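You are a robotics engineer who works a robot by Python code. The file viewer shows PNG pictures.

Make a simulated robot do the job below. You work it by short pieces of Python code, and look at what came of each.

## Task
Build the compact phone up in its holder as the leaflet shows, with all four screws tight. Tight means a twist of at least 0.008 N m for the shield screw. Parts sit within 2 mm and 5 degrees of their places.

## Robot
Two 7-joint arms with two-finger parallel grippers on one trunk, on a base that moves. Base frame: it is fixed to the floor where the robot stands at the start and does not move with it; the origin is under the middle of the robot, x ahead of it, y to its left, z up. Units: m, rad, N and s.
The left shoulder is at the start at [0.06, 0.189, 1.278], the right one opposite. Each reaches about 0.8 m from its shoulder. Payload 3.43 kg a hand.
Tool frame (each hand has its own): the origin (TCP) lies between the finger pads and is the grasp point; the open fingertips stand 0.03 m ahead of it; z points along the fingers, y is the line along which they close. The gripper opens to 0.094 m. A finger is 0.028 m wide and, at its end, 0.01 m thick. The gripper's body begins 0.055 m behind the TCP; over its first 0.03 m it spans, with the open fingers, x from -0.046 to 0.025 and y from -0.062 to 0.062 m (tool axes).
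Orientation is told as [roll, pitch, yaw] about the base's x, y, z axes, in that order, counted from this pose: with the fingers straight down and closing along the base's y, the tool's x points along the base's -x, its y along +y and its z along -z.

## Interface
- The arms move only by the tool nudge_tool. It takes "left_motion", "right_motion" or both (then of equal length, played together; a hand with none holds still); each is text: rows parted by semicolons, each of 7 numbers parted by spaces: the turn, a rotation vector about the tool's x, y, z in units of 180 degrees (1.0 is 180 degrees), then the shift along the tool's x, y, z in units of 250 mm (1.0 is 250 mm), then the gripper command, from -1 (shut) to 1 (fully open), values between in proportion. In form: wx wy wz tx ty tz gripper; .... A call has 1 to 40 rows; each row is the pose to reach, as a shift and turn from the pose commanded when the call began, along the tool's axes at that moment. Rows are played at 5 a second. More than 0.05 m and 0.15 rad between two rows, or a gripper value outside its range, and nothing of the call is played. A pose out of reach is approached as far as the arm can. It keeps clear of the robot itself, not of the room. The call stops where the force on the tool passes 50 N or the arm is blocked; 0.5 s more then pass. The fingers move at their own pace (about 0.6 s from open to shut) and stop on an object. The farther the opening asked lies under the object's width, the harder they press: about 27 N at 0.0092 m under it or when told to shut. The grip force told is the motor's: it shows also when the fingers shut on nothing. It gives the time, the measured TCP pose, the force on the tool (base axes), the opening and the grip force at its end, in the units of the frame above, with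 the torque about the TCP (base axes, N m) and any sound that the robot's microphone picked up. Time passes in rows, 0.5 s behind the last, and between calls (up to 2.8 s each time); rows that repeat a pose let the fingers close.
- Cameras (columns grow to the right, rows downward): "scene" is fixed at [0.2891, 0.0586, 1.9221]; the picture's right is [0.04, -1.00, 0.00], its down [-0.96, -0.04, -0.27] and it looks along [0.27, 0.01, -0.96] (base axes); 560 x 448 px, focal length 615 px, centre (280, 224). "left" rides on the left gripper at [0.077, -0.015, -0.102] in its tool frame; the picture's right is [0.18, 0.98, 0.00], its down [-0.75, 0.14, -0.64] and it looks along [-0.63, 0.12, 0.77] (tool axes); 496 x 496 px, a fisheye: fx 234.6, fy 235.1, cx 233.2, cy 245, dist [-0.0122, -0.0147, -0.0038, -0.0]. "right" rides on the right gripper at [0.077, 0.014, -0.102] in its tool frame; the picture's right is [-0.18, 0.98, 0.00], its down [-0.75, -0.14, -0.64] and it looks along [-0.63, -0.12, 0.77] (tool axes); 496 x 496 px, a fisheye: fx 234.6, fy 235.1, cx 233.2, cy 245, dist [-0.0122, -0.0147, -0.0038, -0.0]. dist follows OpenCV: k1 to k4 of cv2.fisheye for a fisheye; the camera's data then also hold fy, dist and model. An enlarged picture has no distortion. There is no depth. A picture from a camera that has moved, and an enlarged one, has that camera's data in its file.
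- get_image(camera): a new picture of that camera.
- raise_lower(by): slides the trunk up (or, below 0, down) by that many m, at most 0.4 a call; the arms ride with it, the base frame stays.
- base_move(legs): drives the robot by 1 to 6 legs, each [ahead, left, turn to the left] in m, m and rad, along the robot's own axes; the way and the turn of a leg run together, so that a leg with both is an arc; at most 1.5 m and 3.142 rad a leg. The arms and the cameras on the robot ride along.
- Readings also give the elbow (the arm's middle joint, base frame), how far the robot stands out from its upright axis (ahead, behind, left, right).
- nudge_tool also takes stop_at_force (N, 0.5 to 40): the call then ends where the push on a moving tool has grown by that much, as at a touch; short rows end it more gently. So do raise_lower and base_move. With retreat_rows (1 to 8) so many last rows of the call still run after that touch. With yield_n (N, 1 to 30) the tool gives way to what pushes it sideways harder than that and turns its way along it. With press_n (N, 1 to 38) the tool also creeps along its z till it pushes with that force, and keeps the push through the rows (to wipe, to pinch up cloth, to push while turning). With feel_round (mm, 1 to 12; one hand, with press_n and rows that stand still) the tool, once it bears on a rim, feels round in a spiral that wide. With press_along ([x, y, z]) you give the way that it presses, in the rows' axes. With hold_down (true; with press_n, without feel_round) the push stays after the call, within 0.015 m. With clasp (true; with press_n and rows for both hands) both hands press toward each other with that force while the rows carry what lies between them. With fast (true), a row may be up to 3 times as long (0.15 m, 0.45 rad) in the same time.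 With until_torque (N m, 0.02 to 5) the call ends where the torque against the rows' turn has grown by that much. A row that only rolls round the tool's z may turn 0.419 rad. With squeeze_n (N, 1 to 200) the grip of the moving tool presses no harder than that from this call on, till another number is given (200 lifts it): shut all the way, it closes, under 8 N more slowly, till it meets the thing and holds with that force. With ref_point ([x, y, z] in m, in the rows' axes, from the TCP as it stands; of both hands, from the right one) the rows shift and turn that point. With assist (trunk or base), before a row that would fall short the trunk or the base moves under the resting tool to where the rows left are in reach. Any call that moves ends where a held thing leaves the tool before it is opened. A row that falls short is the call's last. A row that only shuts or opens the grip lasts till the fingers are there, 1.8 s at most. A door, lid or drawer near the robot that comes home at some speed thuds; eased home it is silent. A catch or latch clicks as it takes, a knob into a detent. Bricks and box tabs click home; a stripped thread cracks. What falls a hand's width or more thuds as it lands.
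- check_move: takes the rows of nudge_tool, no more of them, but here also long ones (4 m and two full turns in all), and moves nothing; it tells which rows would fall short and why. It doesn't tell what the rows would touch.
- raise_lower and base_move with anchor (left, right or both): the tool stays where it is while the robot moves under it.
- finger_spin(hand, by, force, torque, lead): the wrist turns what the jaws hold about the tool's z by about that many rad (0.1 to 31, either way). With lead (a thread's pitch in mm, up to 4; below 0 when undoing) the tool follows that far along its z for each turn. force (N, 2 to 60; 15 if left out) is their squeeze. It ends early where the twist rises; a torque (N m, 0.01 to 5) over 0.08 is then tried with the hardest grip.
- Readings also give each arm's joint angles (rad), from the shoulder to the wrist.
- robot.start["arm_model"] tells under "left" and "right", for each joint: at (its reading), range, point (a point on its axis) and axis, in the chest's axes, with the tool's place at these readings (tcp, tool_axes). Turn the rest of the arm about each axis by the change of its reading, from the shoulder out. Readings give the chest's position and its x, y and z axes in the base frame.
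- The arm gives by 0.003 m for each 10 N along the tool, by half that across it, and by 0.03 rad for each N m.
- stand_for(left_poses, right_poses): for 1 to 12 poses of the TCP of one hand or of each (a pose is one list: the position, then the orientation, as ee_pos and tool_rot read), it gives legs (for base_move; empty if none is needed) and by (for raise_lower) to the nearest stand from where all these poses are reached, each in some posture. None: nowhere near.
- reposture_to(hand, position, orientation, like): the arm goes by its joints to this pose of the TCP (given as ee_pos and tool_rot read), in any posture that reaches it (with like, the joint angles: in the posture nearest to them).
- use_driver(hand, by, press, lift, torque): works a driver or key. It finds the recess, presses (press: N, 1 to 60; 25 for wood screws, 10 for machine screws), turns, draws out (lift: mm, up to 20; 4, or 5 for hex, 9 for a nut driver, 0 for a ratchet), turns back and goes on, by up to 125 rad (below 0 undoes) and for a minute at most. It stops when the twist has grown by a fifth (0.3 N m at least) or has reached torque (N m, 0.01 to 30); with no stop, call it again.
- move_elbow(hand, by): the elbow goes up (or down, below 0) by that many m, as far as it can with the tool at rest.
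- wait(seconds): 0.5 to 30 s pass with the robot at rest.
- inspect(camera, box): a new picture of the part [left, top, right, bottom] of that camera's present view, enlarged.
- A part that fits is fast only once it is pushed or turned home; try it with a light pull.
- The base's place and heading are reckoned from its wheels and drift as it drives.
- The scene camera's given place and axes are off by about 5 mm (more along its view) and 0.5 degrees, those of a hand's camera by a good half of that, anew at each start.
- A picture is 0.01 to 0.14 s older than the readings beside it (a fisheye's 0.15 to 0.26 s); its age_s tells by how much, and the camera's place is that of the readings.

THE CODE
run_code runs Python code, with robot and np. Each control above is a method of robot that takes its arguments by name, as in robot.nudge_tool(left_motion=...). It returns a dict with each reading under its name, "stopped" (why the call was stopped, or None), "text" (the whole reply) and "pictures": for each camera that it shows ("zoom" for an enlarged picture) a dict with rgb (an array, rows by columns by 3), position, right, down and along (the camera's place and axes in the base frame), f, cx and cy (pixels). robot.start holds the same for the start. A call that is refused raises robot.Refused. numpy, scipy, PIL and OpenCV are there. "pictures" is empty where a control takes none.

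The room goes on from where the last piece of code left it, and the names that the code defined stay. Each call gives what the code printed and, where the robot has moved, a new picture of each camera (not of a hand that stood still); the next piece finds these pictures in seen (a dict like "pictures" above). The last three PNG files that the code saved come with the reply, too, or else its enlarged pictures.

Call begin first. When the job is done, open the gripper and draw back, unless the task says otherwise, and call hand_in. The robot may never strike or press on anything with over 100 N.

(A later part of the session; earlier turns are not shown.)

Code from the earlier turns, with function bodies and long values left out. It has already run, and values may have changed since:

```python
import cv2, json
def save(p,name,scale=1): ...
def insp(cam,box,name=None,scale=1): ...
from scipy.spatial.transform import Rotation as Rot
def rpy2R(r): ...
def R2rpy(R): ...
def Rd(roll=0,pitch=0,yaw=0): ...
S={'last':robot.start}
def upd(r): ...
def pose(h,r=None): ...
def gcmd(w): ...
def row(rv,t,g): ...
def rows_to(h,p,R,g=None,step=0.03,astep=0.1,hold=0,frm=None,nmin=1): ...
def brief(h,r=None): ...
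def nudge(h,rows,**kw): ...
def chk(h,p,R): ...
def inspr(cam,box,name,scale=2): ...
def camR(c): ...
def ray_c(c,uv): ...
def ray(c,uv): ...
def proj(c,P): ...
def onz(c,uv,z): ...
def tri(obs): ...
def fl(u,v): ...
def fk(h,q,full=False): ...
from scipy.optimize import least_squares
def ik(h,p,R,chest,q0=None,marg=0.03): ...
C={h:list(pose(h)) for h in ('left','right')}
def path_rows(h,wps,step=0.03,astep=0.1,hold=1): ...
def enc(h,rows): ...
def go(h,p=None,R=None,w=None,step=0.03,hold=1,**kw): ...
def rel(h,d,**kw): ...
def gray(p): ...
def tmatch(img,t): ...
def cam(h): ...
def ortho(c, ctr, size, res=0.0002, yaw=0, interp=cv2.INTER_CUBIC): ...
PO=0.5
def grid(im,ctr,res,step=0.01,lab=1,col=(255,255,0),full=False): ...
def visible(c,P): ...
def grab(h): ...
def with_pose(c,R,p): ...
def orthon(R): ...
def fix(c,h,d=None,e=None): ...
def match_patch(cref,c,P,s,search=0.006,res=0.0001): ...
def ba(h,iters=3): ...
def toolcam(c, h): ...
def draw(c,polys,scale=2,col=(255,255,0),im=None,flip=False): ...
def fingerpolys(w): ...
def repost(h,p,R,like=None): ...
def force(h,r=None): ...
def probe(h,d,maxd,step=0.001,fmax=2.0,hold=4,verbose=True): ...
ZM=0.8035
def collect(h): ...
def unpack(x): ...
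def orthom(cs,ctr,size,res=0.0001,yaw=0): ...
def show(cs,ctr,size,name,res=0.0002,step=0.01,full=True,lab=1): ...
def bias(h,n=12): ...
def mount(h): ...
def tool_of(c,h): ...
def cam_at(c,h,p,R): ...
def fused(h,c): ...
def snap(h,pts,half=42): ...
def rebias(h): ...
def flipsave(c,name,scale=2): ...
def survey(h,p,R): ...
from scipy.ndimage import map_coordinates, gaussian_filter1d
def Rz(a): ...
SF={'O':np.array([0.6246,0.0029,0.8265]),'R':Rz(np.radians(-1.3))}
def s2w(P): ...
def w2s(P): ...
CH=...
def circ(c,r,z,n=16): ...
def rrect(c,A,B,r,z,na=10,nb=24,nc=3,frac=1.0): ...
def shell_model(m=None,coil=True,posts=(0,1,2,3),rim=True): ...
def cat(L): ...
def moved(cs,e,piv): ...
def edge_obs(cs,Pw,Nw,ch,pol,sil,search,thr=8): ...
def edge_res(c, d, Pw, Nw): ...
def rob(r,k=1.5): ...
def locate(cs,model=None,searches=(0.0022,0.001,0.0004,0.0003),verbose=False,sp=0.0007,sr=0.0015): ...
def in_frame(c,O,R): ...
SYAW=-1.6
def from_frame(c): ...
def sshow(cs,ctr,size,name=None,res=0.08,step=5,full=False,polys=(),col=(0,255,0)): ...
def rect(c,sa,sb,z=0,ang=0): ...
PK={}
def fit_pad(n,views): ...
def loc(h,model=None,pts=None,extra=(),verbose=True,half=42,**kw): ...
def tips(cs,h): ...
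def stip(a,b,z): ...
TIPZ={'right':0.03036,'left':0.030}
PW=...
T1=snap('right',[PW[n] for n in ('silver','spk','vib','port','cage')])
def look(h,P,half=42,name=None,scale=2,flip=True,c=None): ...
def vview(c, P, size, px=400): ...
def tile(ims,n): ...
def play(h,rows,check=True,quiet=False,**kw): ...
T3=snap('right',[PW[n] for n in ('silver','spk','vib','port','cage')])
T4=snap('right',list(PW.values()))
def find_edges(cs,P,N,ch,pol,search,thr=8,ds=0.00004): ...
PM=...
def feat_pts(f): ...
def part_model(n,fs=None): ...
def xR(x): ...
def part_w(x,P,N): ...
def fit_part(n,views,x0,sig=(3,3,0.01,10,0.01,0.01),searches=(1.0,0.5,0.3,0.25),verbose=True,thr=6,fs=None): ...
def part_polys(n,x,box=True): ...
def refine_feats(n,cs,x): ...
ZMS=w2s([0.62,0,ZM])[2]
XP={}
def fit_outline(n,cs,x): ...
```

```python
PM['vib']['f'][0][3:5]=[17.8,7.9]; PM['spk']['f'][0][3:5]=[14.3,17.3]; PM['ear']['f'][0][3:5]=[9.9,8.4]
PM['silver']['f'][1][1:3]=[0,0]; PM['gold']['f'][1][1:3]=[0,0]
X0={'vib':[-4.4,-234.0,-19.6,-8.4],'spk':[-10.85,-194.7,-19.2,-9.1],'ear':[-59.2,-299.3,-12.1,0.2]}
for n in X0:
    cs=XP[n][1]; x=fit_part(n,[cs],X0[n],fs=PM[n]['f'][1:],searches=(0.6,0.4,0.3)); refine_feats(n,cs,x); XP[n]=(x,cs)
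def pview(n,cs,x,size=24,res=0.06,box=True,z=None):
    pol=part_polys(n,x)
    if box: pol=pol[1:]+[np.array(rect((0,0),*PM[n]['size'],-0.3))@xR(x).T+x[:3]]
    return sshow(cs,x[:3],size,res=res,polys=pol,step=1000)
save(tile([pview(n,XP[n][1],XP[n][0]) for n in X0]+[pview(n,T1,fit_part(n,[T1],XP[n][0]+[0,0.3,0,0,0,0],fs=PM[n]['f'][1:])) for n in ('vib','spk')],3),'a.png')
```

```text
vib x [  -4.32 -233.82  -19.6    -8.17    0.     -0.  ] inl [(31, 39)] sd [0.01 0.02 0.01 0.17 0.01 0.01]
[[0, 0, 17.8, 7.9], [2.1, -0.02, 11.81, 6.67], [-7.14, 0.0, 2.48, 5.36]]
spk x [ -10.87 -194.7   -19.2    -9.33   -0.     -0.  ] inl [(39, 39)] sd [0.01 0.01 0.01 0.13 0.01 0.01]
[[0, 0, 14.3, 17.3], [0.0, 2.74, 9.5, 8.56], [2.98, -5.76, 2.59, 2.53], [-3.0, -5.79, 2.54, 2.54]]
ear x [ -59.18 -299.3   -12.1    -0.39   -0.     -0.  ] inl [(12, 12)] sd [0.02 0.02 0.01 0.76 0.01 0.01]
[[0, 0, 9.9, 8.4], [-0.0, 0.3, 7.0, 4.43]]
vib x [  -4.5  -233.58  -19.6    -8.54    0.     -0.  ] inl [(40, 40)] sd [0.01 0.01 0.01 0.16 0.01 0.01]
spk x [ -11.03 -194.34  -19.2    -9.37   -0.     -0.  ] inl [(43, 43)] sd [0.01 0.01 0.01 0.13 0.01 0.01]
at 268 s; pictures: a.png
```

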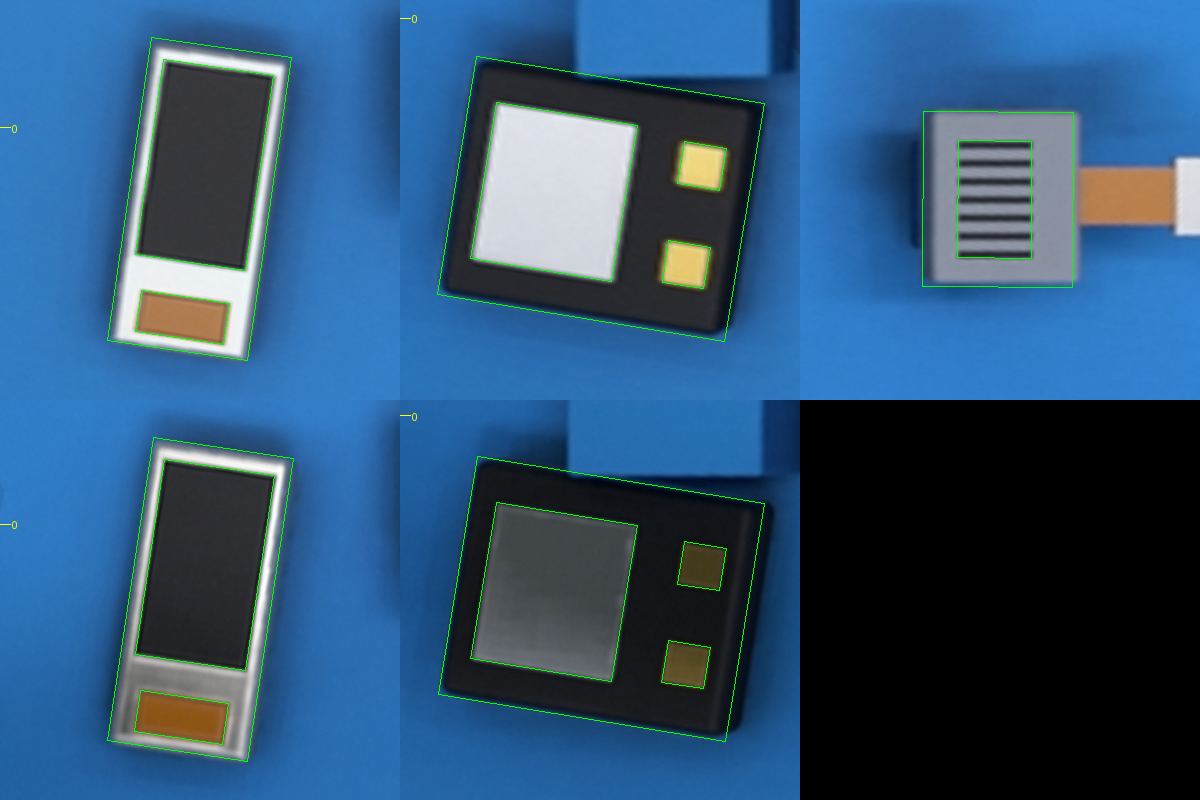

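```python
for f in PM['vib']['f'][1:]: f[1]+=0.15
PM['ear']['f'][1][2]=0.75; PM['ear']['f'][0][3:5]=[10.1,8.6]
def tips(cs,h):
    p,R=tool_of(cs[0],h); return w2s(p+R@[0,0,TIPZ[h]]),np.degrees(R2rpy(SF['R'].T@R))
def Rs(yaw,pitch=0,roll=0): return SF['R']@Rd(roll,pitch,yaw)
def finger_polys(h,cs,w,z=None):
    p,R=tool_of(cs[0],h); o=[]
    for s in (-1,1):
        q=np.array([[0.0135,s*w/2,0],[-0.0135,s*w/2,0],[-0.0135,s*(w/2+0.0108),0],[0.0135,s*(w/2+0.0108),0],[0.0135,s*w/2,0]])+[0,0,TIPZ[h]]
        q=w2s(p+q@R.T)
        if z is not None: q[:,2]=z
        o.append(q)
    return o
def coarse(n,cs,x,rng=2.5,step=0.25,yaws=(0,)):
    P,N,ch,pol,sil=part_model(n); best=(-1,None)
    S_=rng+max(PM[n]['size'])*0.75+2; res=0.08
    im=np.float32(orthom([in_frame(c,SF['O'],SF['R']) for c in cs],np.array(x[:3])*1e-3,2*S_*1e-3,res*1e-3)); im=cv2.GaussianBlur(im,(0,0),2.0); H=im.shape[0]
    ga=-np.gradient(im,axis=0); gb=-np.gradient(im,axis=1); W=np.array([CH[c] for c in ch]); isany=np.array([c=='any' for c in ch])
    sh=np.array([(a,b) for a in np.arange(-rng,rng+.01,step) for b in np.arange(-rng,rng+.01,step)])
    for dy in yaws:
        xx=np.array(list(x)+[0]*(6-len(x)),float); xx[3]+=dy; R=xR(xx); Q=P@R.T; Nn=N@R.T
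        i=np.round((H-1)/2-(Q[None,:,0]+sh[:,None,0])/res).astype(int).clip(0,H-1); j=np.round((H-1)/2-(Q[None,:,1]+sh[:,None,1])/res).astype(int).clip(0,H-1)
        g3=ga[i,j]*Nn[None,:,0,None]+gb[i,j]*Nn[None,:,1,None]; g=(g3*W[None]).sum(2); g=np.where(pol[None]==0,abs(g),g*pol[None]); g[:,isany]=0.5*np.linalg.norm(g3[:,isany],axis=2)/1.5
        sc=np.tanh(g/4).mean(1); k=sc.argmax()
        if sc[k]>best[0]: xx[:2]+=sh[k]; best=(sc[k],xx)
    return best[1]
def see_part(n,h,x,verbose=True,yaws=(-2,0,2),cs=None,rng=2.5):
    cs=cs or snap(h,[s2w(x[:3])]); x=fit_part(n,[cs],coarse(n,cs,x,rng,yaws=yaws),searches=(0.4,0.3,0.25),verbose=verbose); return x,cs
def grip_pose(x,off,ztip,side=90):
    # tips centre shifted by off (part frame, mm); hand yaw = part yaw + side
    q=x[:3]+Rz(np.radians(x[3]))@[off[0],off[1],0]; return stip(q[0],q[1],ztip),Rs(x[3]+side)
x=XP['vib'][0]
go('right',[0.62,-0.22,0.90],Rd(0,0,40),w=0.05,quiet=True)
go('right',*grip_pose(x,(0,6),ZMS+25),w=0.0235,hold=2,quiet=True)
go('right',*grip_pose(x,(0,6),ZMS+11),hold=3,step=0.01)
x,cs=see_part('vib','right',x); print(tips(cs,'right'))
sshow(cs,x[:3],(50,50),'a.png',res=0.07,polys=part_polys('vib',x)+finger_polys('right',cs,0.0235,x[2]))
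```

```text
right at [ 0.6146 -0.2241  0.8445] [ 0.   0.  80.2] err [ 0.1  0.2 -0.3] [ 0.   0.1 -0.1] F [0.04, 0.23, -0.21] w 0.0229 gf 0.0
vib x [  -5.52 -235.11  -19.6    -8.43    0.     -0.  ] inl [(60, 70)] sd [0.01 0.01 0.01 0.13 0.01 0.01]
(array([  -3.522 , -227.9959,  -12.456 ]), array([ 0.0718,  0.0206, 81.7262]))
at 273 s; pictures: scene, right, a.png
```

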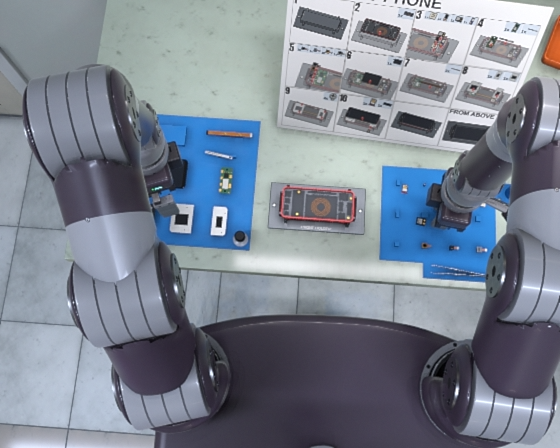

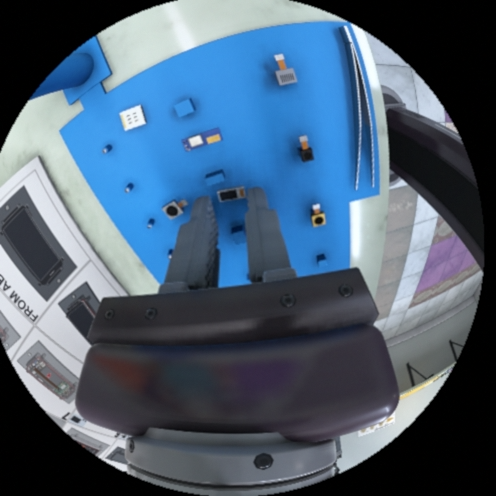

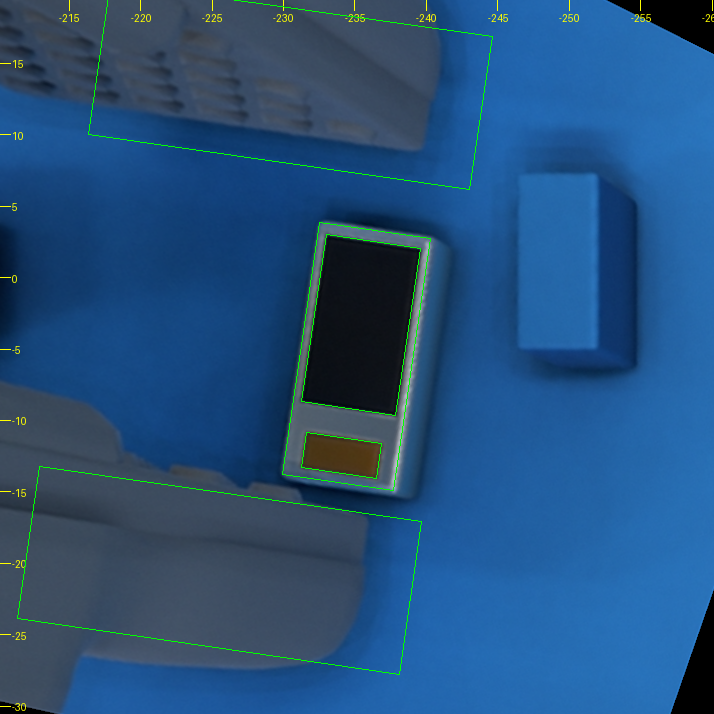

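```python
def ztrue(h):
    return w2s(fused(h,cam(h))[0])[2]-30
go('right',*grip_pose(x,(0,6.5),ZMS+1.5),hold=3,step=0.005)
o=probe('right',[0,0,-1],0.004,step=0.0007,fmax=1.2)
x,cs=see_part('vib','right',x); print(tips(cs,'right'),ztrue('right'))
zt=o[0][-1][0][2]+o[0][-1][2][2]*0.0003; print('touch cmd z',zt)
go('right',np.r_[C['right'][0][:2],zt+0.0017],hold=3); print(ztrue('right'))
go('right',w=0.0172,hold=5)
x,cs=see_part('vib','right',x); print(tips(cs,'right'))
rel('right',[0,0,0.02],step=0.005,hold=3)
x2,cs=see_part('vib','right',x+[0,0,20,0,0,0]); print(tips(cs,'right'))
save(vview(cs,s2w(x2[:3]),0.04,700),'a.png')
```

```text
right at [ 0.6134 -0.2249  0.835 ] [ 0.  0. 80.] err [ 0.4  0.2 -1.1] [0.  0.2 0.1] F [-0.04, -0.28, 0.1] w 0.0229 gf 0.1
  cmd [ 0.6134 -0.2249  0.8343] meas [ 0.6142 -0.2235  0.8335] dF [-0.1  0.3  0.4]
  cmd [ 0.6134 -0.2249  0.8336] meas [ 0.6129 -0.2257  0.833 ] dF [0.  0.2 0.1]
  cmd [ 0.6134 -0.2249  0.8329] meas [ 0.6128 -0.2256  0.8325] dF [ 0.1 -0.   1.1]
  cmd [ 0.6134 -0.2249  0.8322] meas [ 0.6128 -0.2256  0.8325] dF [ 0.3 -0.4  2.8]
vib x [  -5.53 -235.52  -19.6    -8.62    0.     -0.  ] inl [(59, 72)] sd [0.01 0.01 0.01 0.13 0.01 0.01]
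(array([  -4.6401, -228.6949,  -24.2444]), array([-0.0086,  0.0149, 81.6865])) -23.88437684617459
touch cmd z 0.8330249999999999
right at [ 0.6134 -0.2249  0.8347] [ 0.  0. 80.] err [-0.7  1.  -0. ] [0.  0.1 0.1] F [-0.34, 0.39, 0.35] w 0.023 gf 0.1
-22.15306110171142
right at [ 0.6134 -0.2249  0.8347] [ 0.  0. 80.] err [-0.8  1.   0.3] [0.  0.2 0.1] F [0.16, -0.13, -0.06] w 0.0185 gf 3.4
vib x [  -6.79 -234.05  -19.6    -8.08    0.     -0.  ] inl [(42, 58)] sd [0.01 0.01 0.01 0.16 0.01 0.01]
(array([  -5.9203, -228.0505,  -22.3596]), array([ 0.1382, -0.0088, 81.662 ]))
right at [ 0.6134 -0.2249  0.8547] [ 0.  0. 80.] err [ 0.2 -0.2 -0.2] [0.  0.2 0.1] F [0.07, 0.0, 0.18] w 0.0185 gf 3.1
vib x [  -5.39 -234.66    0.41   -8.36    0.     -0.  ] inl [(48, 59)] sd [0.01 0.01 0.01 0.17 0.01 0.01]
(array([  -4.563 , -228.7326,   -2.1735]), array([ 0.1318,  0.0319, 81.7085]))
at 284 s; pictures: scene, right, a.png
```

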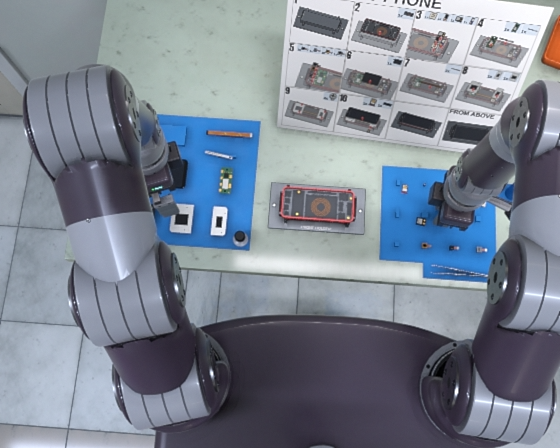

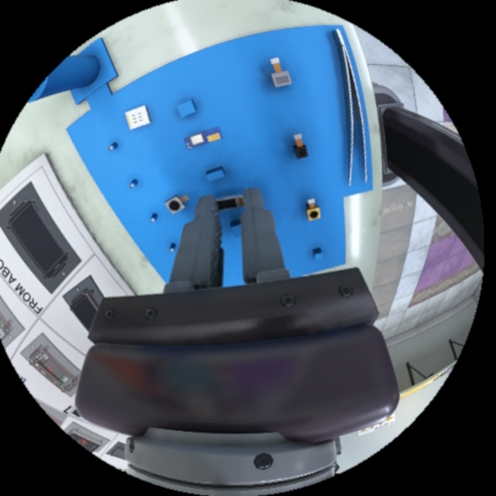

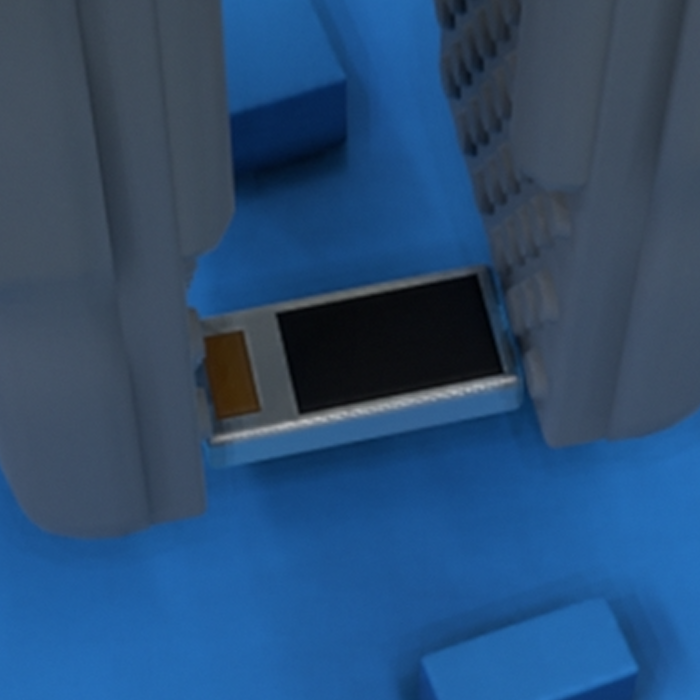

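```python
def intool(x,cs,h):
    p,R=tool_of(cs[0],h); return ((s2w(x[:3])-p)@R-[0,0,TIPZ[h]])*1e3
go('right',np.r_[C['right'][0][:2],zt+0.0057],step=0.005,hold=4)
xa=x.copy(); xa[2]=tips(snap('right',[s2w(x[:3])]),'right')[0][2]+1.7
xa,ca=see_part('vib','right',xa); print(intool(xa,ca,'right'))
go('right',w=0.0225,hold=4)
cb=[with_pose(insp_,camR(ca[0]),ca[0]['position']) for insp_ in [look('right',s2w(xa[:3]),42,c=cam_at(cam('right'),'right',*tool_of(ca[0],'right')))]]
xb=xa.copy(); xb[2]-=4; xb,_=see_part('vib','right',xb,cs=cb)
print('shift',xb-xa)
ga,gb=gray(ca[0]),gray(cb[0])
save(np.hstack([ca[0]['rgb'],cb[0]['rgb']]),'a.png')
print(ca[0]['cx'],ca[0]['cy'],cb[0]['cx'],cb[0]['cy'])
```

```text
right at [ 0.6134 -0.2249  0.8387] [ 0.  0. 80.] err [ 0.5 -0.4 -1.1] [0.  0.2 0.1] F [0.11, 0.06, 0.04] w 0.0185 gf 3.7
vib x [  -5.46 -233.9   -16.86   -7.87    0.     -0.  ] inl [(43, 48)] sd [0.01 0.01 0.01 0.14 0.01 0.01]
[ 5.4255 -0.0675 -1.6962]
right at [ 0.6134 -0.2249  0.8387] [ 0.  0. 80.] err [ 0.4 -0.3 -0.9] [0.  0.3 0.1] F [0.23, 0.07, -0.12] w 0.0224 gf 0.1
vib x [  -5.44 -234.5   -20.86   -8.82    0.     -0.  ] inl [(43, 55)] sd [0.01 0.01 0.01 0.15 0.01 0.01]
shift [ 0.0265 -0.5991 -3.9989 -0.9496  0.0005 -0.0003]
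249.0 495.1 261.0 490.2
at 287 s; pictures: scene, right, a.png
```

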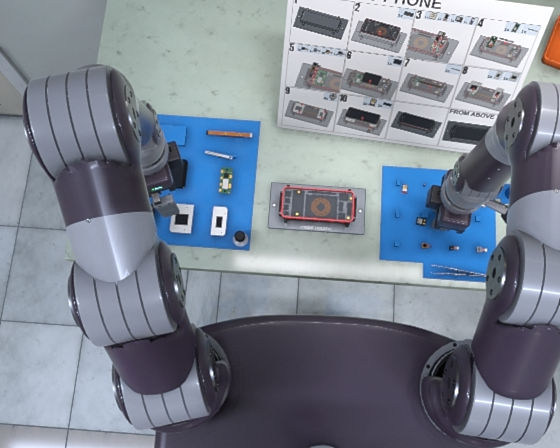

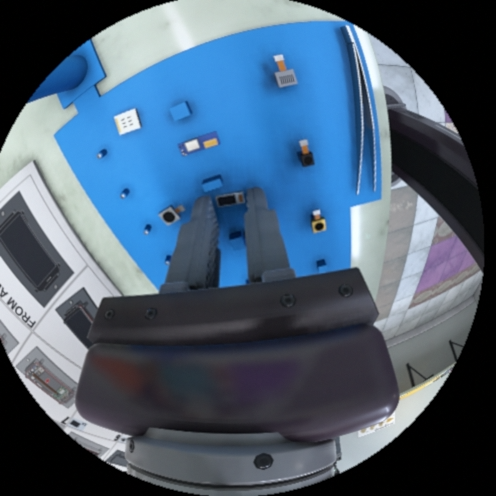

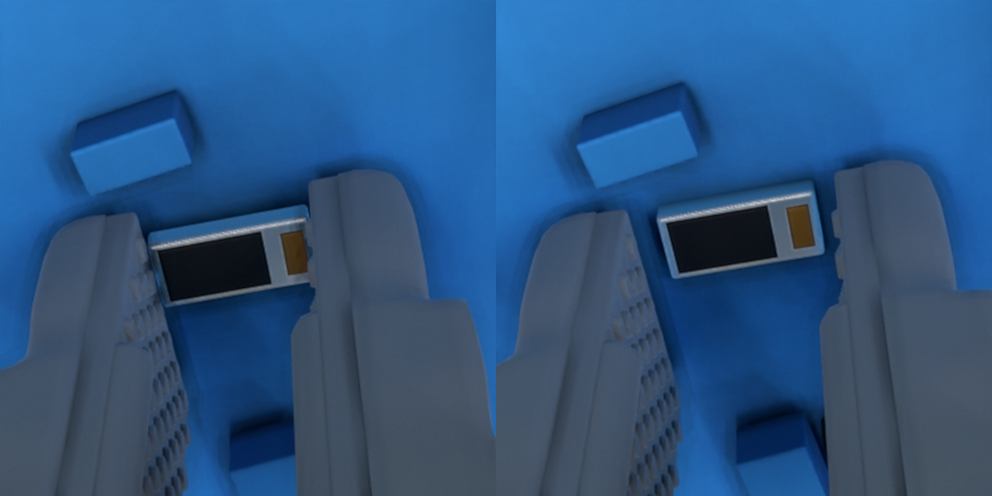

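```python
box=[190,140,274,224]
z0=insp('right',box); save(z0,'a.png')
a0,_=tmatch(gray(z0),gray(cb[0])[70:195,70:215]); t=gray(z0)[int(a0[1]):int(a0[1])+125,int(a0[0]):int(a0[0])+145]; a0=np.floor(a0)
def shift(tag):
    z1=insp('right',box); print(tag,(tmatch(gray(z1),t)[0]-a0).round(2),S['last']['right_joint angles'],S['last']['chest position'][2])
for k in range(3): go('right',hold=2,quiet=True); shift('idle')
for w in (0.027,0.0225,0.027,0.0225): go('right',w=w,hold=2,quiet=True); shift('grip')
for d in ((0.0003,0,0),(0,0.0003,0),(0,0,0.003),(0,0,-0.003),(-0.0003,-0.0003,0)):
    rel('right',d,hold=2,quiet=True); shift('move')
    for k in range(2): go('right',hold=2,quiet=True); shift('idle')
```

```text
idle [ 0.03 -0.06] [0.113, 0.749, 0.538, 1.824, -0.03, 0.035, -1.484] 1.1861
idle [ 0.05 -0.03] [0.113, 0.749, 0.538, 1.824, -0.03, 0.035, -1.484] 1.1861
idle [-0.05 -0.06] [0.113, 0.749, 0.538, 1.824, -0.03, 0.035, -1.484] 1.1861
grip [-0.83 -1.42] [0.113, 0.745, 0.541, 1.831, -0.026, 0.021, -1.487] 1.1861
grip [-2.43 -2.36] [0.113, 0.744, 0.541, 1.831, -0.028, 0.023, -1.485] 1.1861
grip [-4.07  0.39] [0.113, 0.747, 0.541, 1.829, -0.03, 0.023, -1.484] 1.1861
grip [0.04 0.2 ] [0.113, 0.745, 0.539, 1.827, -0.03, 0.026, -1.484] 1.1861
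move [ 2.8  -0.93] [0.113, 0.747, 0.539, 1.826, -0.03, 0.03, -1.484] 1.1861
idle [ 6.62 -3.79] [0.113, 0.747, 0.539, 1.826, -0.03, 0.03, -1.484] 1.1861
idle [ 6.73 -3.83] [0.113, 0.747, 0.539, 1.826, -0.03, 0.03, -1.484] 1.1861
move [ 6.83 -3.83] [0.113, 0.747, 0.539, 1.826, -0.03, 0.03, -1.484] 1.1861
idle [ 6.68 -3.71] [0.113, 0.747, 0.539, 1.826, -0.03, 0.03, -1.484] 1.1861
idle [ 6.77 -3.79] [0.113, 0.747, 0.539, 1.826, -0.03, 0.03, -1.484] 1.1861
move [  6.8  -13.87] [0.113, 0.737, 0.538, 1.833, -0.03, 0.033, -1.484] 1.1861
idle [  7.11 -14.7 ] [0.113, 0.737, 0.538, 1.833, -0.03, 0.033, -1.484] 1.1861
idle [  7.05 -14.76] [0.113, 0.737, 0.538, 1.833, -0.03, 0.033, -1.484] 1.1861
move [ 4.28 -4.08] [0.113, 0.745, 0.539, 1.827, -0.031, 0.028, -1.482] 1.1861
idle [ 3.99 -4.84] [0.113, 0.745, 0.539, 1.827, -0.031, 0.028, -1.482] 1.1861
idle [ 4.2  -4.81] [0.113, 0.745, 0.539, 1.827, -0.031, 0.028, -1.482] 1.1861
move [ 3.99 -4.68] [0.113, 0.745, 0.539, 1.827, -0.031, 0.028, -1.482] 1.1861
idle [ 4.08 -4.72] [0.113, 0.745, 0.539, 1.827, -0.031, 0.028, -1.482] 1.1861
idle [ 4.16 -4.72] [0.113, 0.745, 0.539, 1.827, -0.031, 0.028, -1.482] 1.1861
at 304 s; pictures: scene, a.png
```

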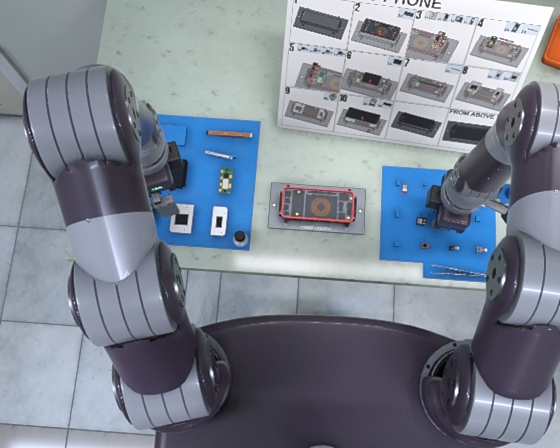

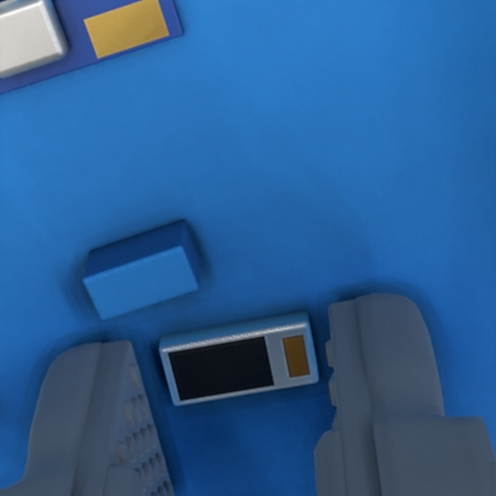

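```python
x,cs=see_part('vib','right',xb); print(intool(x,cs,'right'))
go('right',np.r_[C['right'][0][:2],zt+0.0017],hold=4); print(ztrue('right'))
go('right',w=0.0172,hold=5)
rel('right',[0,0,0.03],step=0.006,hold=1,quiet=True)
go('right',[0.62,-0.15,0.90],Rs(90),quiet=True)
go('right',stip(PK['vib'][0],PK['vib'][1]+5.5,30),Rs(90),quiet=True)
go('left',[0.63,0.16,0.93],Rs(-90),quiet=True)
go('left',s2w([14,62,62]),Rs(-90,-20),hold=4)
go('right',stip(PK['vib'][0],PK['vib'][1]+5.5,12),Rs(90),step=0.006,hold=4)
print(S['last']['right_joint angles'],S['last']['left_joint angles'])
xg=np.r_[PK['vib'][:2],13.7,0,0,0]
cr=loc('right',extra=[s2w(xg[:3])]); cl=loc('left',extra=[s2w(xg[:3])]); print(tips(cr,'right'))
save(np.hstack([vview(cr,s2w(xg[:3]),0.05,600)['rgb'],vview(cl,s2w(xg[:3]),0.05,600)['rgb']]),'a.png')
```

```text
vib x [  -5.27 -234.36  -20.86   -8.37    0.01   -0.  ] inl [(47, 62)] sd [0.01 0.01 0.01 0.14 0.01 0.01]
[6.3506 0.3178 2.6839]
right at [ 0.6134 -0.2249  0.8347] [ 0.  0. 80.] err [-0.   0.7 -0.5] [-0.1  0.   0.3] F [-0.14, 0.2, -0.05] w 0.0223 gf 0.1
-22.34889607528498
right at [ 0.6134 -0.2249  0.8347] [ 0.  0. 80.] err [ 0.1  1.2 -1. ] [-0.1  0.   0.3] F [-0.01, 0.01, 0.15] w 0.018 gf 3.0
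left at [0.6401 0.0652 0.8884] [  0.  -20.  -91.6] err [-0.2 -2.  -1.7] [ 0.2 -0.  -0.2] F [0.03, -0.46, -0.21] w 0.0935 gf 0.0
right at [ 0.6231 -0.0335  0.8684] [ 0.   0.  88.4] err [ 0.1  0.3 -1.4] [0.  0.  0.2] F [-0.17, -0.08, 0.08] w 0.018 gf 2.8
[-0.45, 0.731, 0.456, 1.745, 0.0, 0.206, -1.094] [-0.162, 0.534, 0.75, 1.611, 1.068, 0.394, -2.463]
loc n 89 inl 89 med 0.019 e [0.12 0.03 0.01] [-0.13 -0.28  1.21]
loc n 154 inl 153 med 0.023 e [-0.01  0.01 -0.11] [-0.1  -1.35 -0.89]
(array([ -0.2232, -36.8901,  11.5704]), array([ 0.0081, -0.1139, 90.2035]))
at 316 s; pictures: scene, right, left, a.png
```

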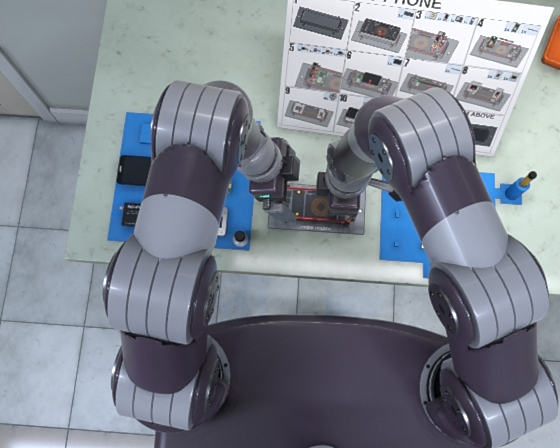

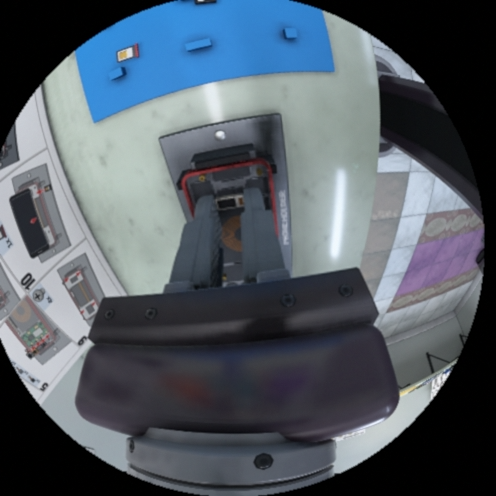

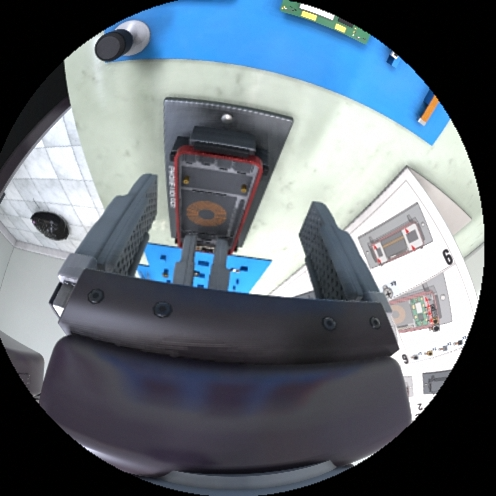

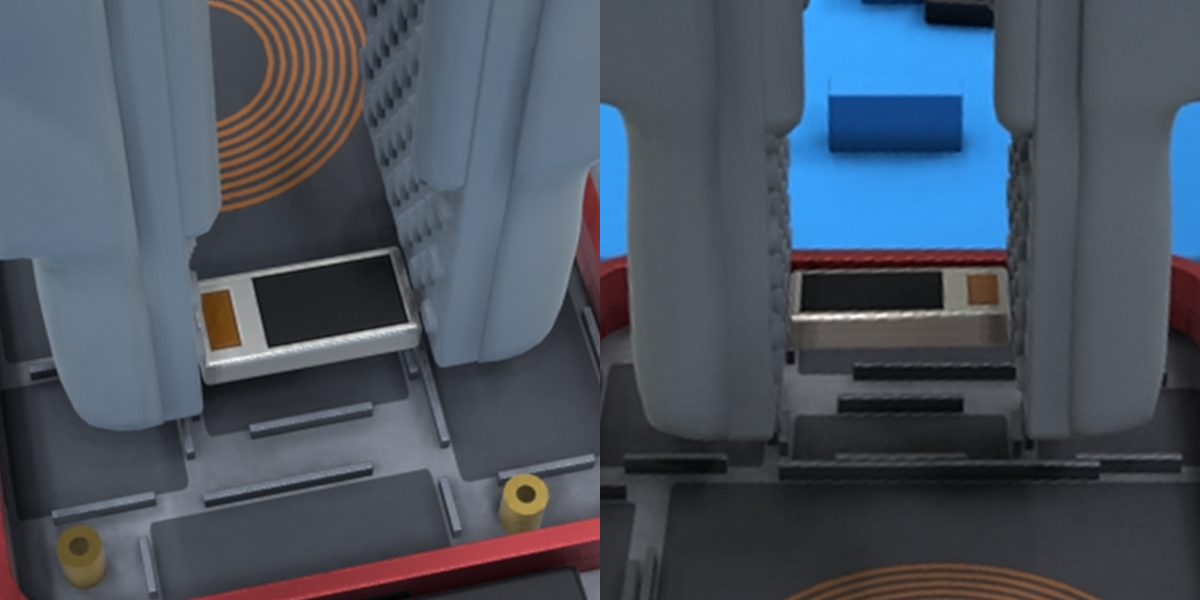

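```python
def score_part(n,cs,x):
    P,N,ch,pol,sil=part_model(n); Pw,Nw=part_w(x,P,N); d,ok=edge_obs(cs,Pw,Nw,ch,pol,sil,0.00025,6)
    r=edge_res(cs[0],d,Pw,Nw); return (ok&(abs(r)<1e-4)).sum()
def fit2(n,c1,c2,xg,zr=1.6,verbose=True,tilt=3,rng=2.5):
    x=fit_part(n,[c1],coarse(n,c1,xg,rng,yaws=(-1.5,0,1.5)),searches=(0.4,0.3),verbose=False)
    cp=w2s(c1[0]['position']); best=(-1,None)
    for dz in np.arange(-zr,zr+.01,0.1):
        xx=x.copy(); xx[:3]=cp+(x[:3]-cp)*(x[2]+dz-cp[2])/(x[2]-cp[2]); s=score_part(n,c2,xx)
        if s>best[0]: best=(s,xx)
    return fit_part(n,[c1,c2],best[1],sig=(1,1,1,3,tilt,tilt),searches=(0.35,0.3,0.25),verbose=verbose)
def pair(n,cr,cl,x,name='a.png',size=0.034,px=560,target=None):
    ims=[]
    for cs in (cr,cl):
        v=vview(cs,s2w(x[:3]),(size,size*0.75),px); im=draw(v,[s2w(p) for p in part_polys(n,x)],1,(0,255,0)); ims.append(np.vstack([v['rgb'],np.array(im)]))
    save(np.hstack(ims),name)
x=fit2('vib',cr,cl,xg); print(intool(x,cr,'right')); pair('vib',cr,cl,x)
```

```text
vib x [ -0.14 -43.36  14.06  -0.72   2.24  -0.77] inl [(66, 72), (28, 29)] sd [0.01 0.01 0.02 0.13 0.24 0.2 ]
[ 6.4628 -0.0585 -2.4977]
at 316 s; pictures: a.png
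```

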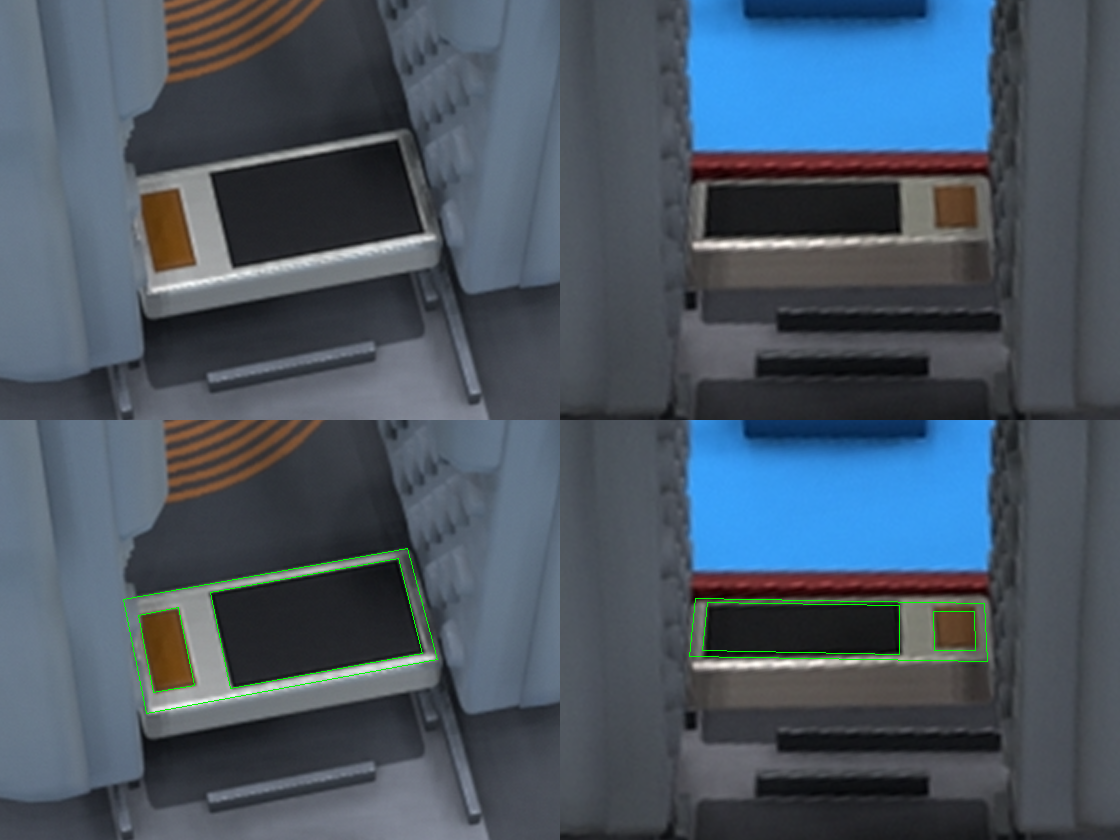

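```python
SIDE={'right':90,'left':-90}
def fit2(n,c1,c2,xg,zr=1.6,verbose=True,sig=(1,1,1,0.4,3,0.3),rng=2.5,fs=None):
    x=fit_part(n,[c1],coarse(n,c1,xg,rng),sig=(3,3,0.01,sig[3],0.01,0.01),searches=(0.4,0.3),verbose=False,fs=fs)
    cp=w2s(c1[0]['position']); best=(-1,None)
    for dz in np.arange(-zr,zr+.01,0.1):
        xx=x.copy(); xx[:3]=cp+(x[:3]-cp)*(x[2]+dz-cp[2])/(x[2]-cp[2]); s=score_part(n,c2,xx)
        if s>best[0]: best=(s,xx)
    x=best[1]; x[3]=xg[3]
    return fit_part(n,[c1,c2],x,sig=sig,searches=(0.35,0.3,0.25),verbose=verbose,fs=fs)
HELD={}
def set_held(h,x,cs):
    p,R=tool_of(cs[0],h); HELD[h]=((s2w(x[:3])-p)@R,R.T@SF['R']@xR(x))
def held_x(h,cs):
    p,R=tool_of(cs[0],h); q,Rq=HELD[h]; Rp=SF['R'].T@R@Rq; yaw=np.arctan2(Rp[1,0],Rp[0,0]); t=Rot.from_matrix(Rz(-yaw)@Rp).as_rotvec()
    return np.r_[w2s(p+R@q),np.degrees([yaw,t[0],t[1]])]
MODEL={'m':None}
def servo(h,target,tol=0.1,ztol=0.35,ytol=0.3,n=10,gain=0.85,pts=None,zmin=None):
    target=np.array(target,float)
    for k in range(n):
        cs=loc(h,MODEL['m'],pts=pts,verbose=False); x=held_x(h,cs); e=target-x[:4]
        print(' servo',k,'err',e.round(2),'tips z %.2f'%tips(cs,h)[0][2],'F',force(h))
        if max(abs(e[0]),abs(e[1]))<tol and abs(e[2])<ztol and abs(e[3])<ytol: return x,cs,True
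        if k==n-1: break
        g=1.0 if k==0 else gain
        dy=np.radians(e[3])*g if abs(e[3])>0.6*ytol else 0; piv=s2w(x[:3]); E=Rz(dy)
        d=e[:3]*g*1e-3*[1,1,1 if abs(e[2])>0.5*ztol else 0]
        go(h,piv+E@(C[h][0]-piv)+SF['R']@d,E@C[h][1],step=0.004,hold=4,quiet=True,check=False)
    return x,cs,False
PM['vib']['f']=PM['vib']['f'][1:]
xg[3]=0.2; x=fit2('vib',cr,cl,xg); print(intool(x,cr,'right')); set_held('right',x,cr)
PB=[[15,-56,5],[-20,-54,5],[0,-6,0],[24,20,5],[-24,20,5]]
x,cs,ok=servo('right',[*PK['vib'][:2],3.3+2.5,0],pts=PB)
cr=loc('right',pts=PB,extra=[s2w(x[:3])]); cl=loc('left',extra=[s2w(x[:3])]); x=fit2('vib',cr,cl,x,zr=0.5,rng=0.5); print(intool(x,cr,'right')); pair('vib',cr,cl,x)
```

```text
vib x [ -0.16 -43.39  14.13  -0.12   2.69   0.17] inl [(40, 40), (23, 23)] sd [0.01 0.02 0.02 0.16 0.37 0.2 ]
[ 6.4954 -0.0428 -2.5754]
 servo 0 err [-0.08  0.8  -8.33  0.12] tips z 11.57 F [-0.17 -0.08  0.08]
 servo 1 err [ 0.2   0.13 -0.85  0.14] tips z 4.07 F [-0.09  0.05 -0.12]
 servo 2 err [ 0.33 -0.06 -0.14  0.17] tips z 3.37 F [ 0.28  0.02 -0.08]
 servo 3 err [-0.35  0.43  0.47  0.19] tips z 2.76 F [-0.1   0.16  0.  ]
 servo 4 err [-0.1   0.03 -0.36  0.14] tips z 3.60 F [ 0.12 -0.06  0.17]
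 servo 5 err [-0.11  0.04 -0.38  0.11] tips z 3.62 F [-0.31 -0.02 -0.13]
 servo 6 err [ 0.02 -0.18  0.38  0.17] tips z 2.85 F [0.17 0.05 0.12]
 servo 7 err [ 0.03 -0.24  0.52  0.14] tips z 2.71 F [ 0.19  0.19 -0.02]
 servo 8 err [ 0.14 -0.12 -0.35  0.14] tips z 3.58 F [ 0.05 -0.12  0.18]
 servo 9 err [ 0.17 -0.04 -0.45  0.17] tips z 3.68 F [-0.06  0.21 -0.09]
loc n 85 inl 85 med 0.017 e [ 0.01  0.05 -0.05] [-0.07  0.29  0.61]
loc n 154 inl 153 med 0.022 e [-0.01  0.01 -0.12] [-0.09 -1.35 -0.89]
vib x [ -0.38 -42.54   6.24  -0.25   2.49   0.21] inl [(40, 40), (25, 25)] sd [0.01 0.01 0.02 0.15 0.34 0.2 ]
[ 6.493  -0.0663 -2.5595]
at 326 s; pictures: scene, right, a.png
```

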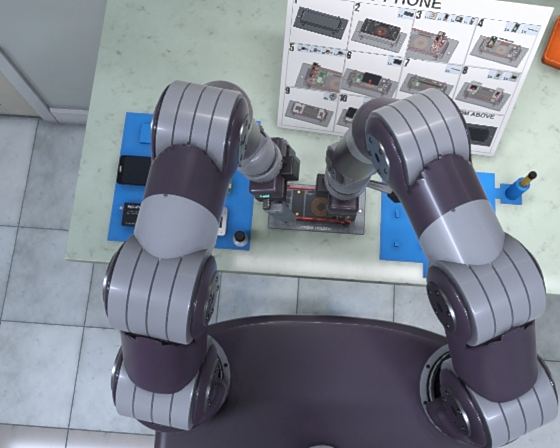

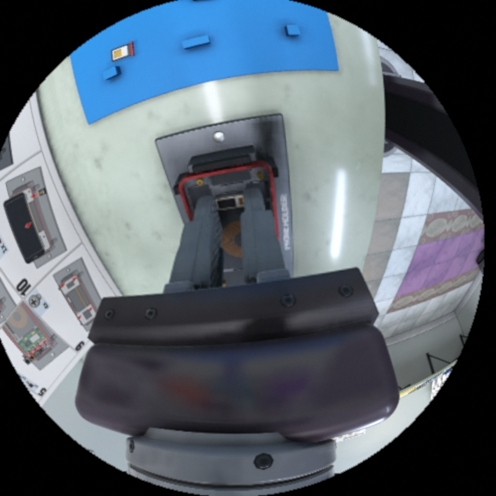

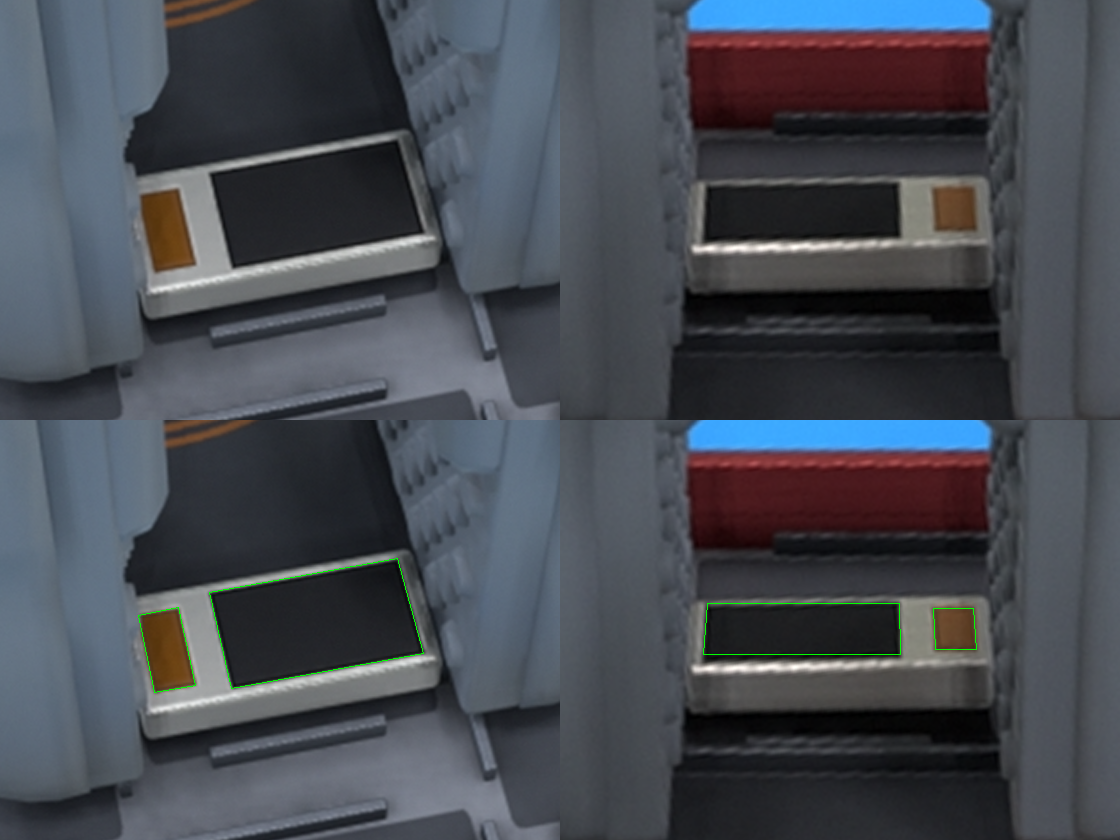

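```python
x,cs,ok=servo('right',[*PK['vib'][:2],3.3+1.05,0],pts=PB,tol=0.22,ztol=0.4,n=5)
if ok:
    go('right',w=0.0215,hold=4)
    cs=loc('right',pts=PB,verbose=False); print(tips(cs,'right'))
    rel('right',[0,0,0.012],step=0.004,hold=4)
    xg=np.r_[PK['vib'][:2],3.3,0,0,0]
    cr=loc('right',pts=PB,extra=[s2w(xg[:3])]); cl=loc('left',extra=[s2w(xg[:3])]); x=fit2('vib',cr,cl,xg,zr=1.2,rng=1,sig=(1,1,1,3,5,5)); print(x[:2]-PK['vib'][:2]); pair('vib',cr,cl,x)
```

```text
servo 0 err [ 0.17 -0.04 -1.9   0.18] tips z 3.68 F [-0.06  0.21 -0.09]
 servo 1 err [0.22 0.26 0.05 0.11] tips z 1.74 F [-0.15  0.18  0.16]
 servo 2 err [-0.17 -0.09  0.27  0.25] tips z 1.51 F [-0.1  -0.09  1.18]
right at [ 0.6236 -0.0325  0.8577] [ 0.   0.  88.6] err [-0.1 -0.3 -0.7] [0.  0.1 0. ] F [-0.12, -0.08, 0.13] w 0.0212 gf 0.0
(array([ -0.3256, -35.7132,   1.6413]), array([ 0.0275, -0.062 , 90.1223]))
right at [ 0.6236 -0.0325  0.8697] [ 0.   0.  88.6] err [0.1 0.1 0. ] [0.  0.1 0. ] F [-0.16, 0.08, -0.11] w 0.0212 gf 0.1
loc n 90 inl 89 med 0.021 e [ 0.07  0.05 -0.07] [-0.23  0.68  0.74]
loc n 151 inl 150 med 0.022 e [-0.02  0.02 -0.17] [-0.17 -0.99 -0.92]
vib x [ -0.31 -42.56   3.39   0.02   2.5   -0.29] inl [(40, 40), (27, 27)] sd [0.01 0.02 0.02 0.15 0.45 0.2 ]
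[-0.0786  0.0314]
at 331 s; pictures: scene, right, a.png
```

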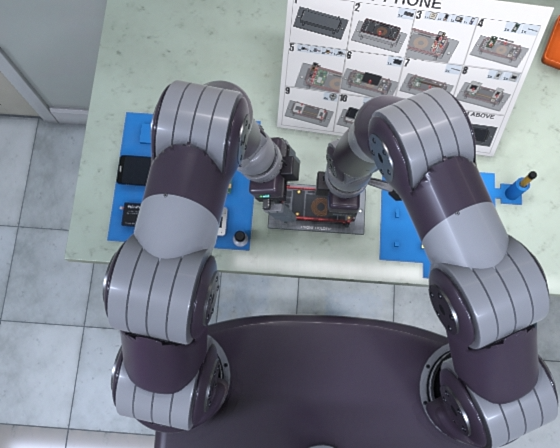

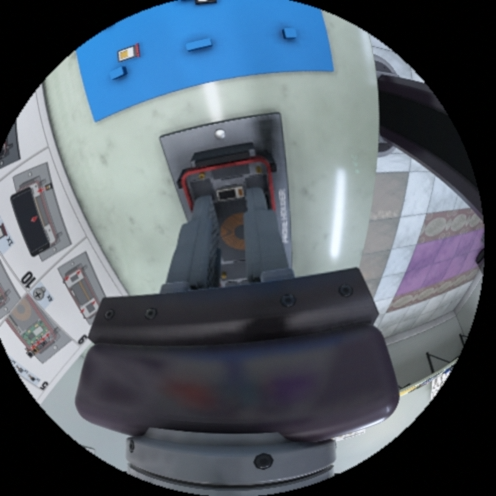

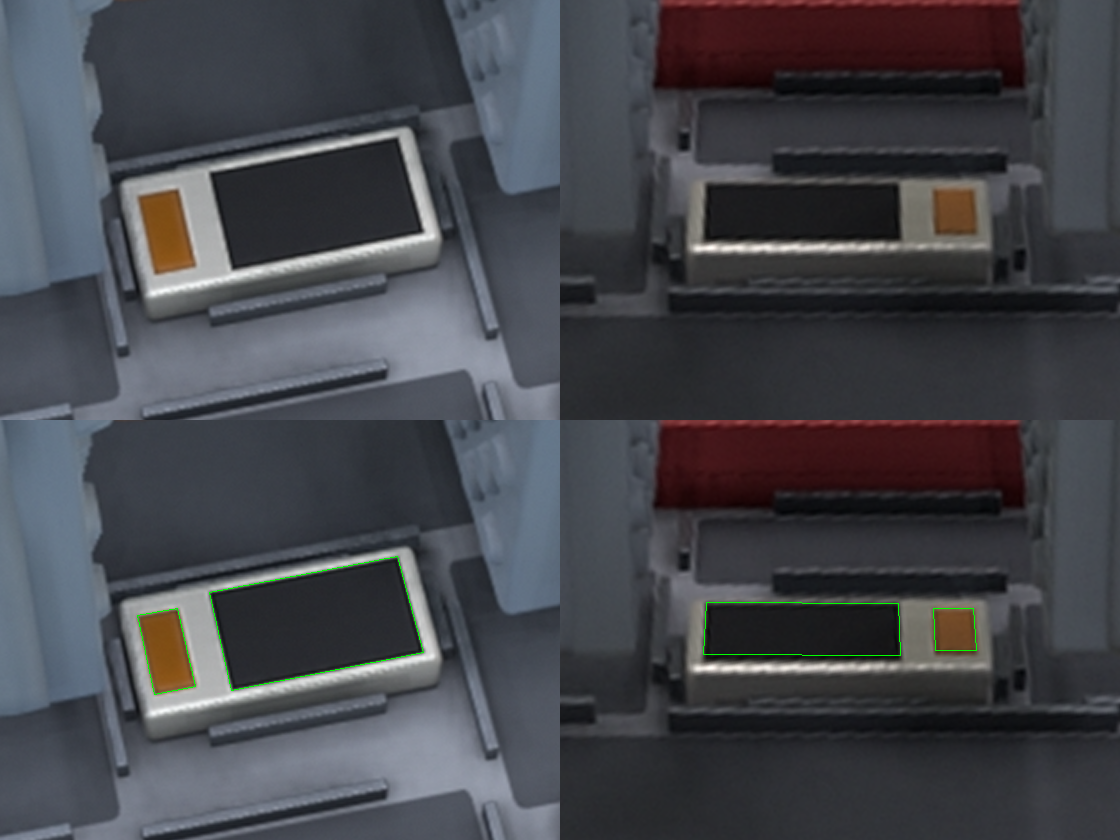

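```python
go('right',w=0.001,hold=3,quiet=True)
go('right',stip(0,-42.5,5.5),step=0.004,hold=3)
o=probe('right',[0,0,-1],0.006,step=0.0007,fmax=7)
rel('right',[0,0,0.02],step=0.006,hold=1); go('right',w=0.024,hold=4,quiet=True)
cr=loc('right',pts=PB,extra=[s2w(xg[:3])]); cl=loc('left',extra=[s2w(xg[:3])]); x=fit2('vib',cr,cl,xg,zr=1.2,rng=1,sig=(1,1,1,3,5,5)); print(x[:2]-PK['vib'][:2]); save(np.zeros((8,8,3),np.uint8),'a.png')
```

```text
right at [ 0.6232 -0.0389  0.8619] [ 0.   0.  88.6] err [ 0.5 -0.3 -0.4] [0.  0.1 0. ] F [-0.13, -0.23, -0.15] w 0.0003 gf 19.7
  cmd [ 0.6232 -0.0389  0.8612] meas [ 0.6233 -0.0389  0.8621] dF [ 0.4  0.3 -0.2]
  cmd [ 0.6232 -0.0389  0.8605] meas [ 0.6234 -0.0389  0.8621] dF [-0.2 -0.1  0.4]
  cmd [ 0.6232 -0.0389  0.8598] meas [ 0.6245 -0.0396  0.8596] dF [ 0.3 -0.   0.4]
  cmd [ 0.6232 -0.0389  0.8591] meas [ 0.6237 -0.0401  0.8584] dF [ 0.4 -0.1  0. ]
NOTE ['heard: snap']
  cmd [ 0.6232 -0.0389  0.8584] meas [ 0.6236 -0.04    0.8582] dF [ 0.5 -0.6  2. ]
  cmd [ 0.6232 -0.0389  0.8577] meas [ 0.6236 -0.04    0.8581] dF [ 0.7 -0.9  5.2]
  cmd [ 0.6232 -0.0389  0.857 ] meas [ 0.6236 -0.0399  0.8581] dF [ 0.3 -0.9  5.3]
  cmd [ 0.6232 -0.0389  0.8563] meas [ 0.6236 -0.0399  0.8581] dF [ 0.2 -1.1  8. ]
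right at [ 0.6232 -0.0389  0.8763] [ 0.   0.  88.6] err [-0.2 -0.6  0.5] [0.  0.1 0. ] F [1.0, -0.1, 0.4] w 0.0003 gf 19.3
loc n 100 inl 100 med 0.022 e [ 0.08  0.05 -0.06] [-0.12  0.38  0.26]
loc n 159 inl 157 med 0.023 e [-0.01 -0.01 -0.21] [-0.33 -1.15 -0.78]
vib x [ -0.27 -42.37   2.99  -0.07   2.72  -0.37] inl [(39, 40), (24, 24)] sd [0.01 0.02 0.03 0.2  0.48 0.36]
[-0.0324  0.2247]
at 346 s; pictures: scene, right, a.png
```

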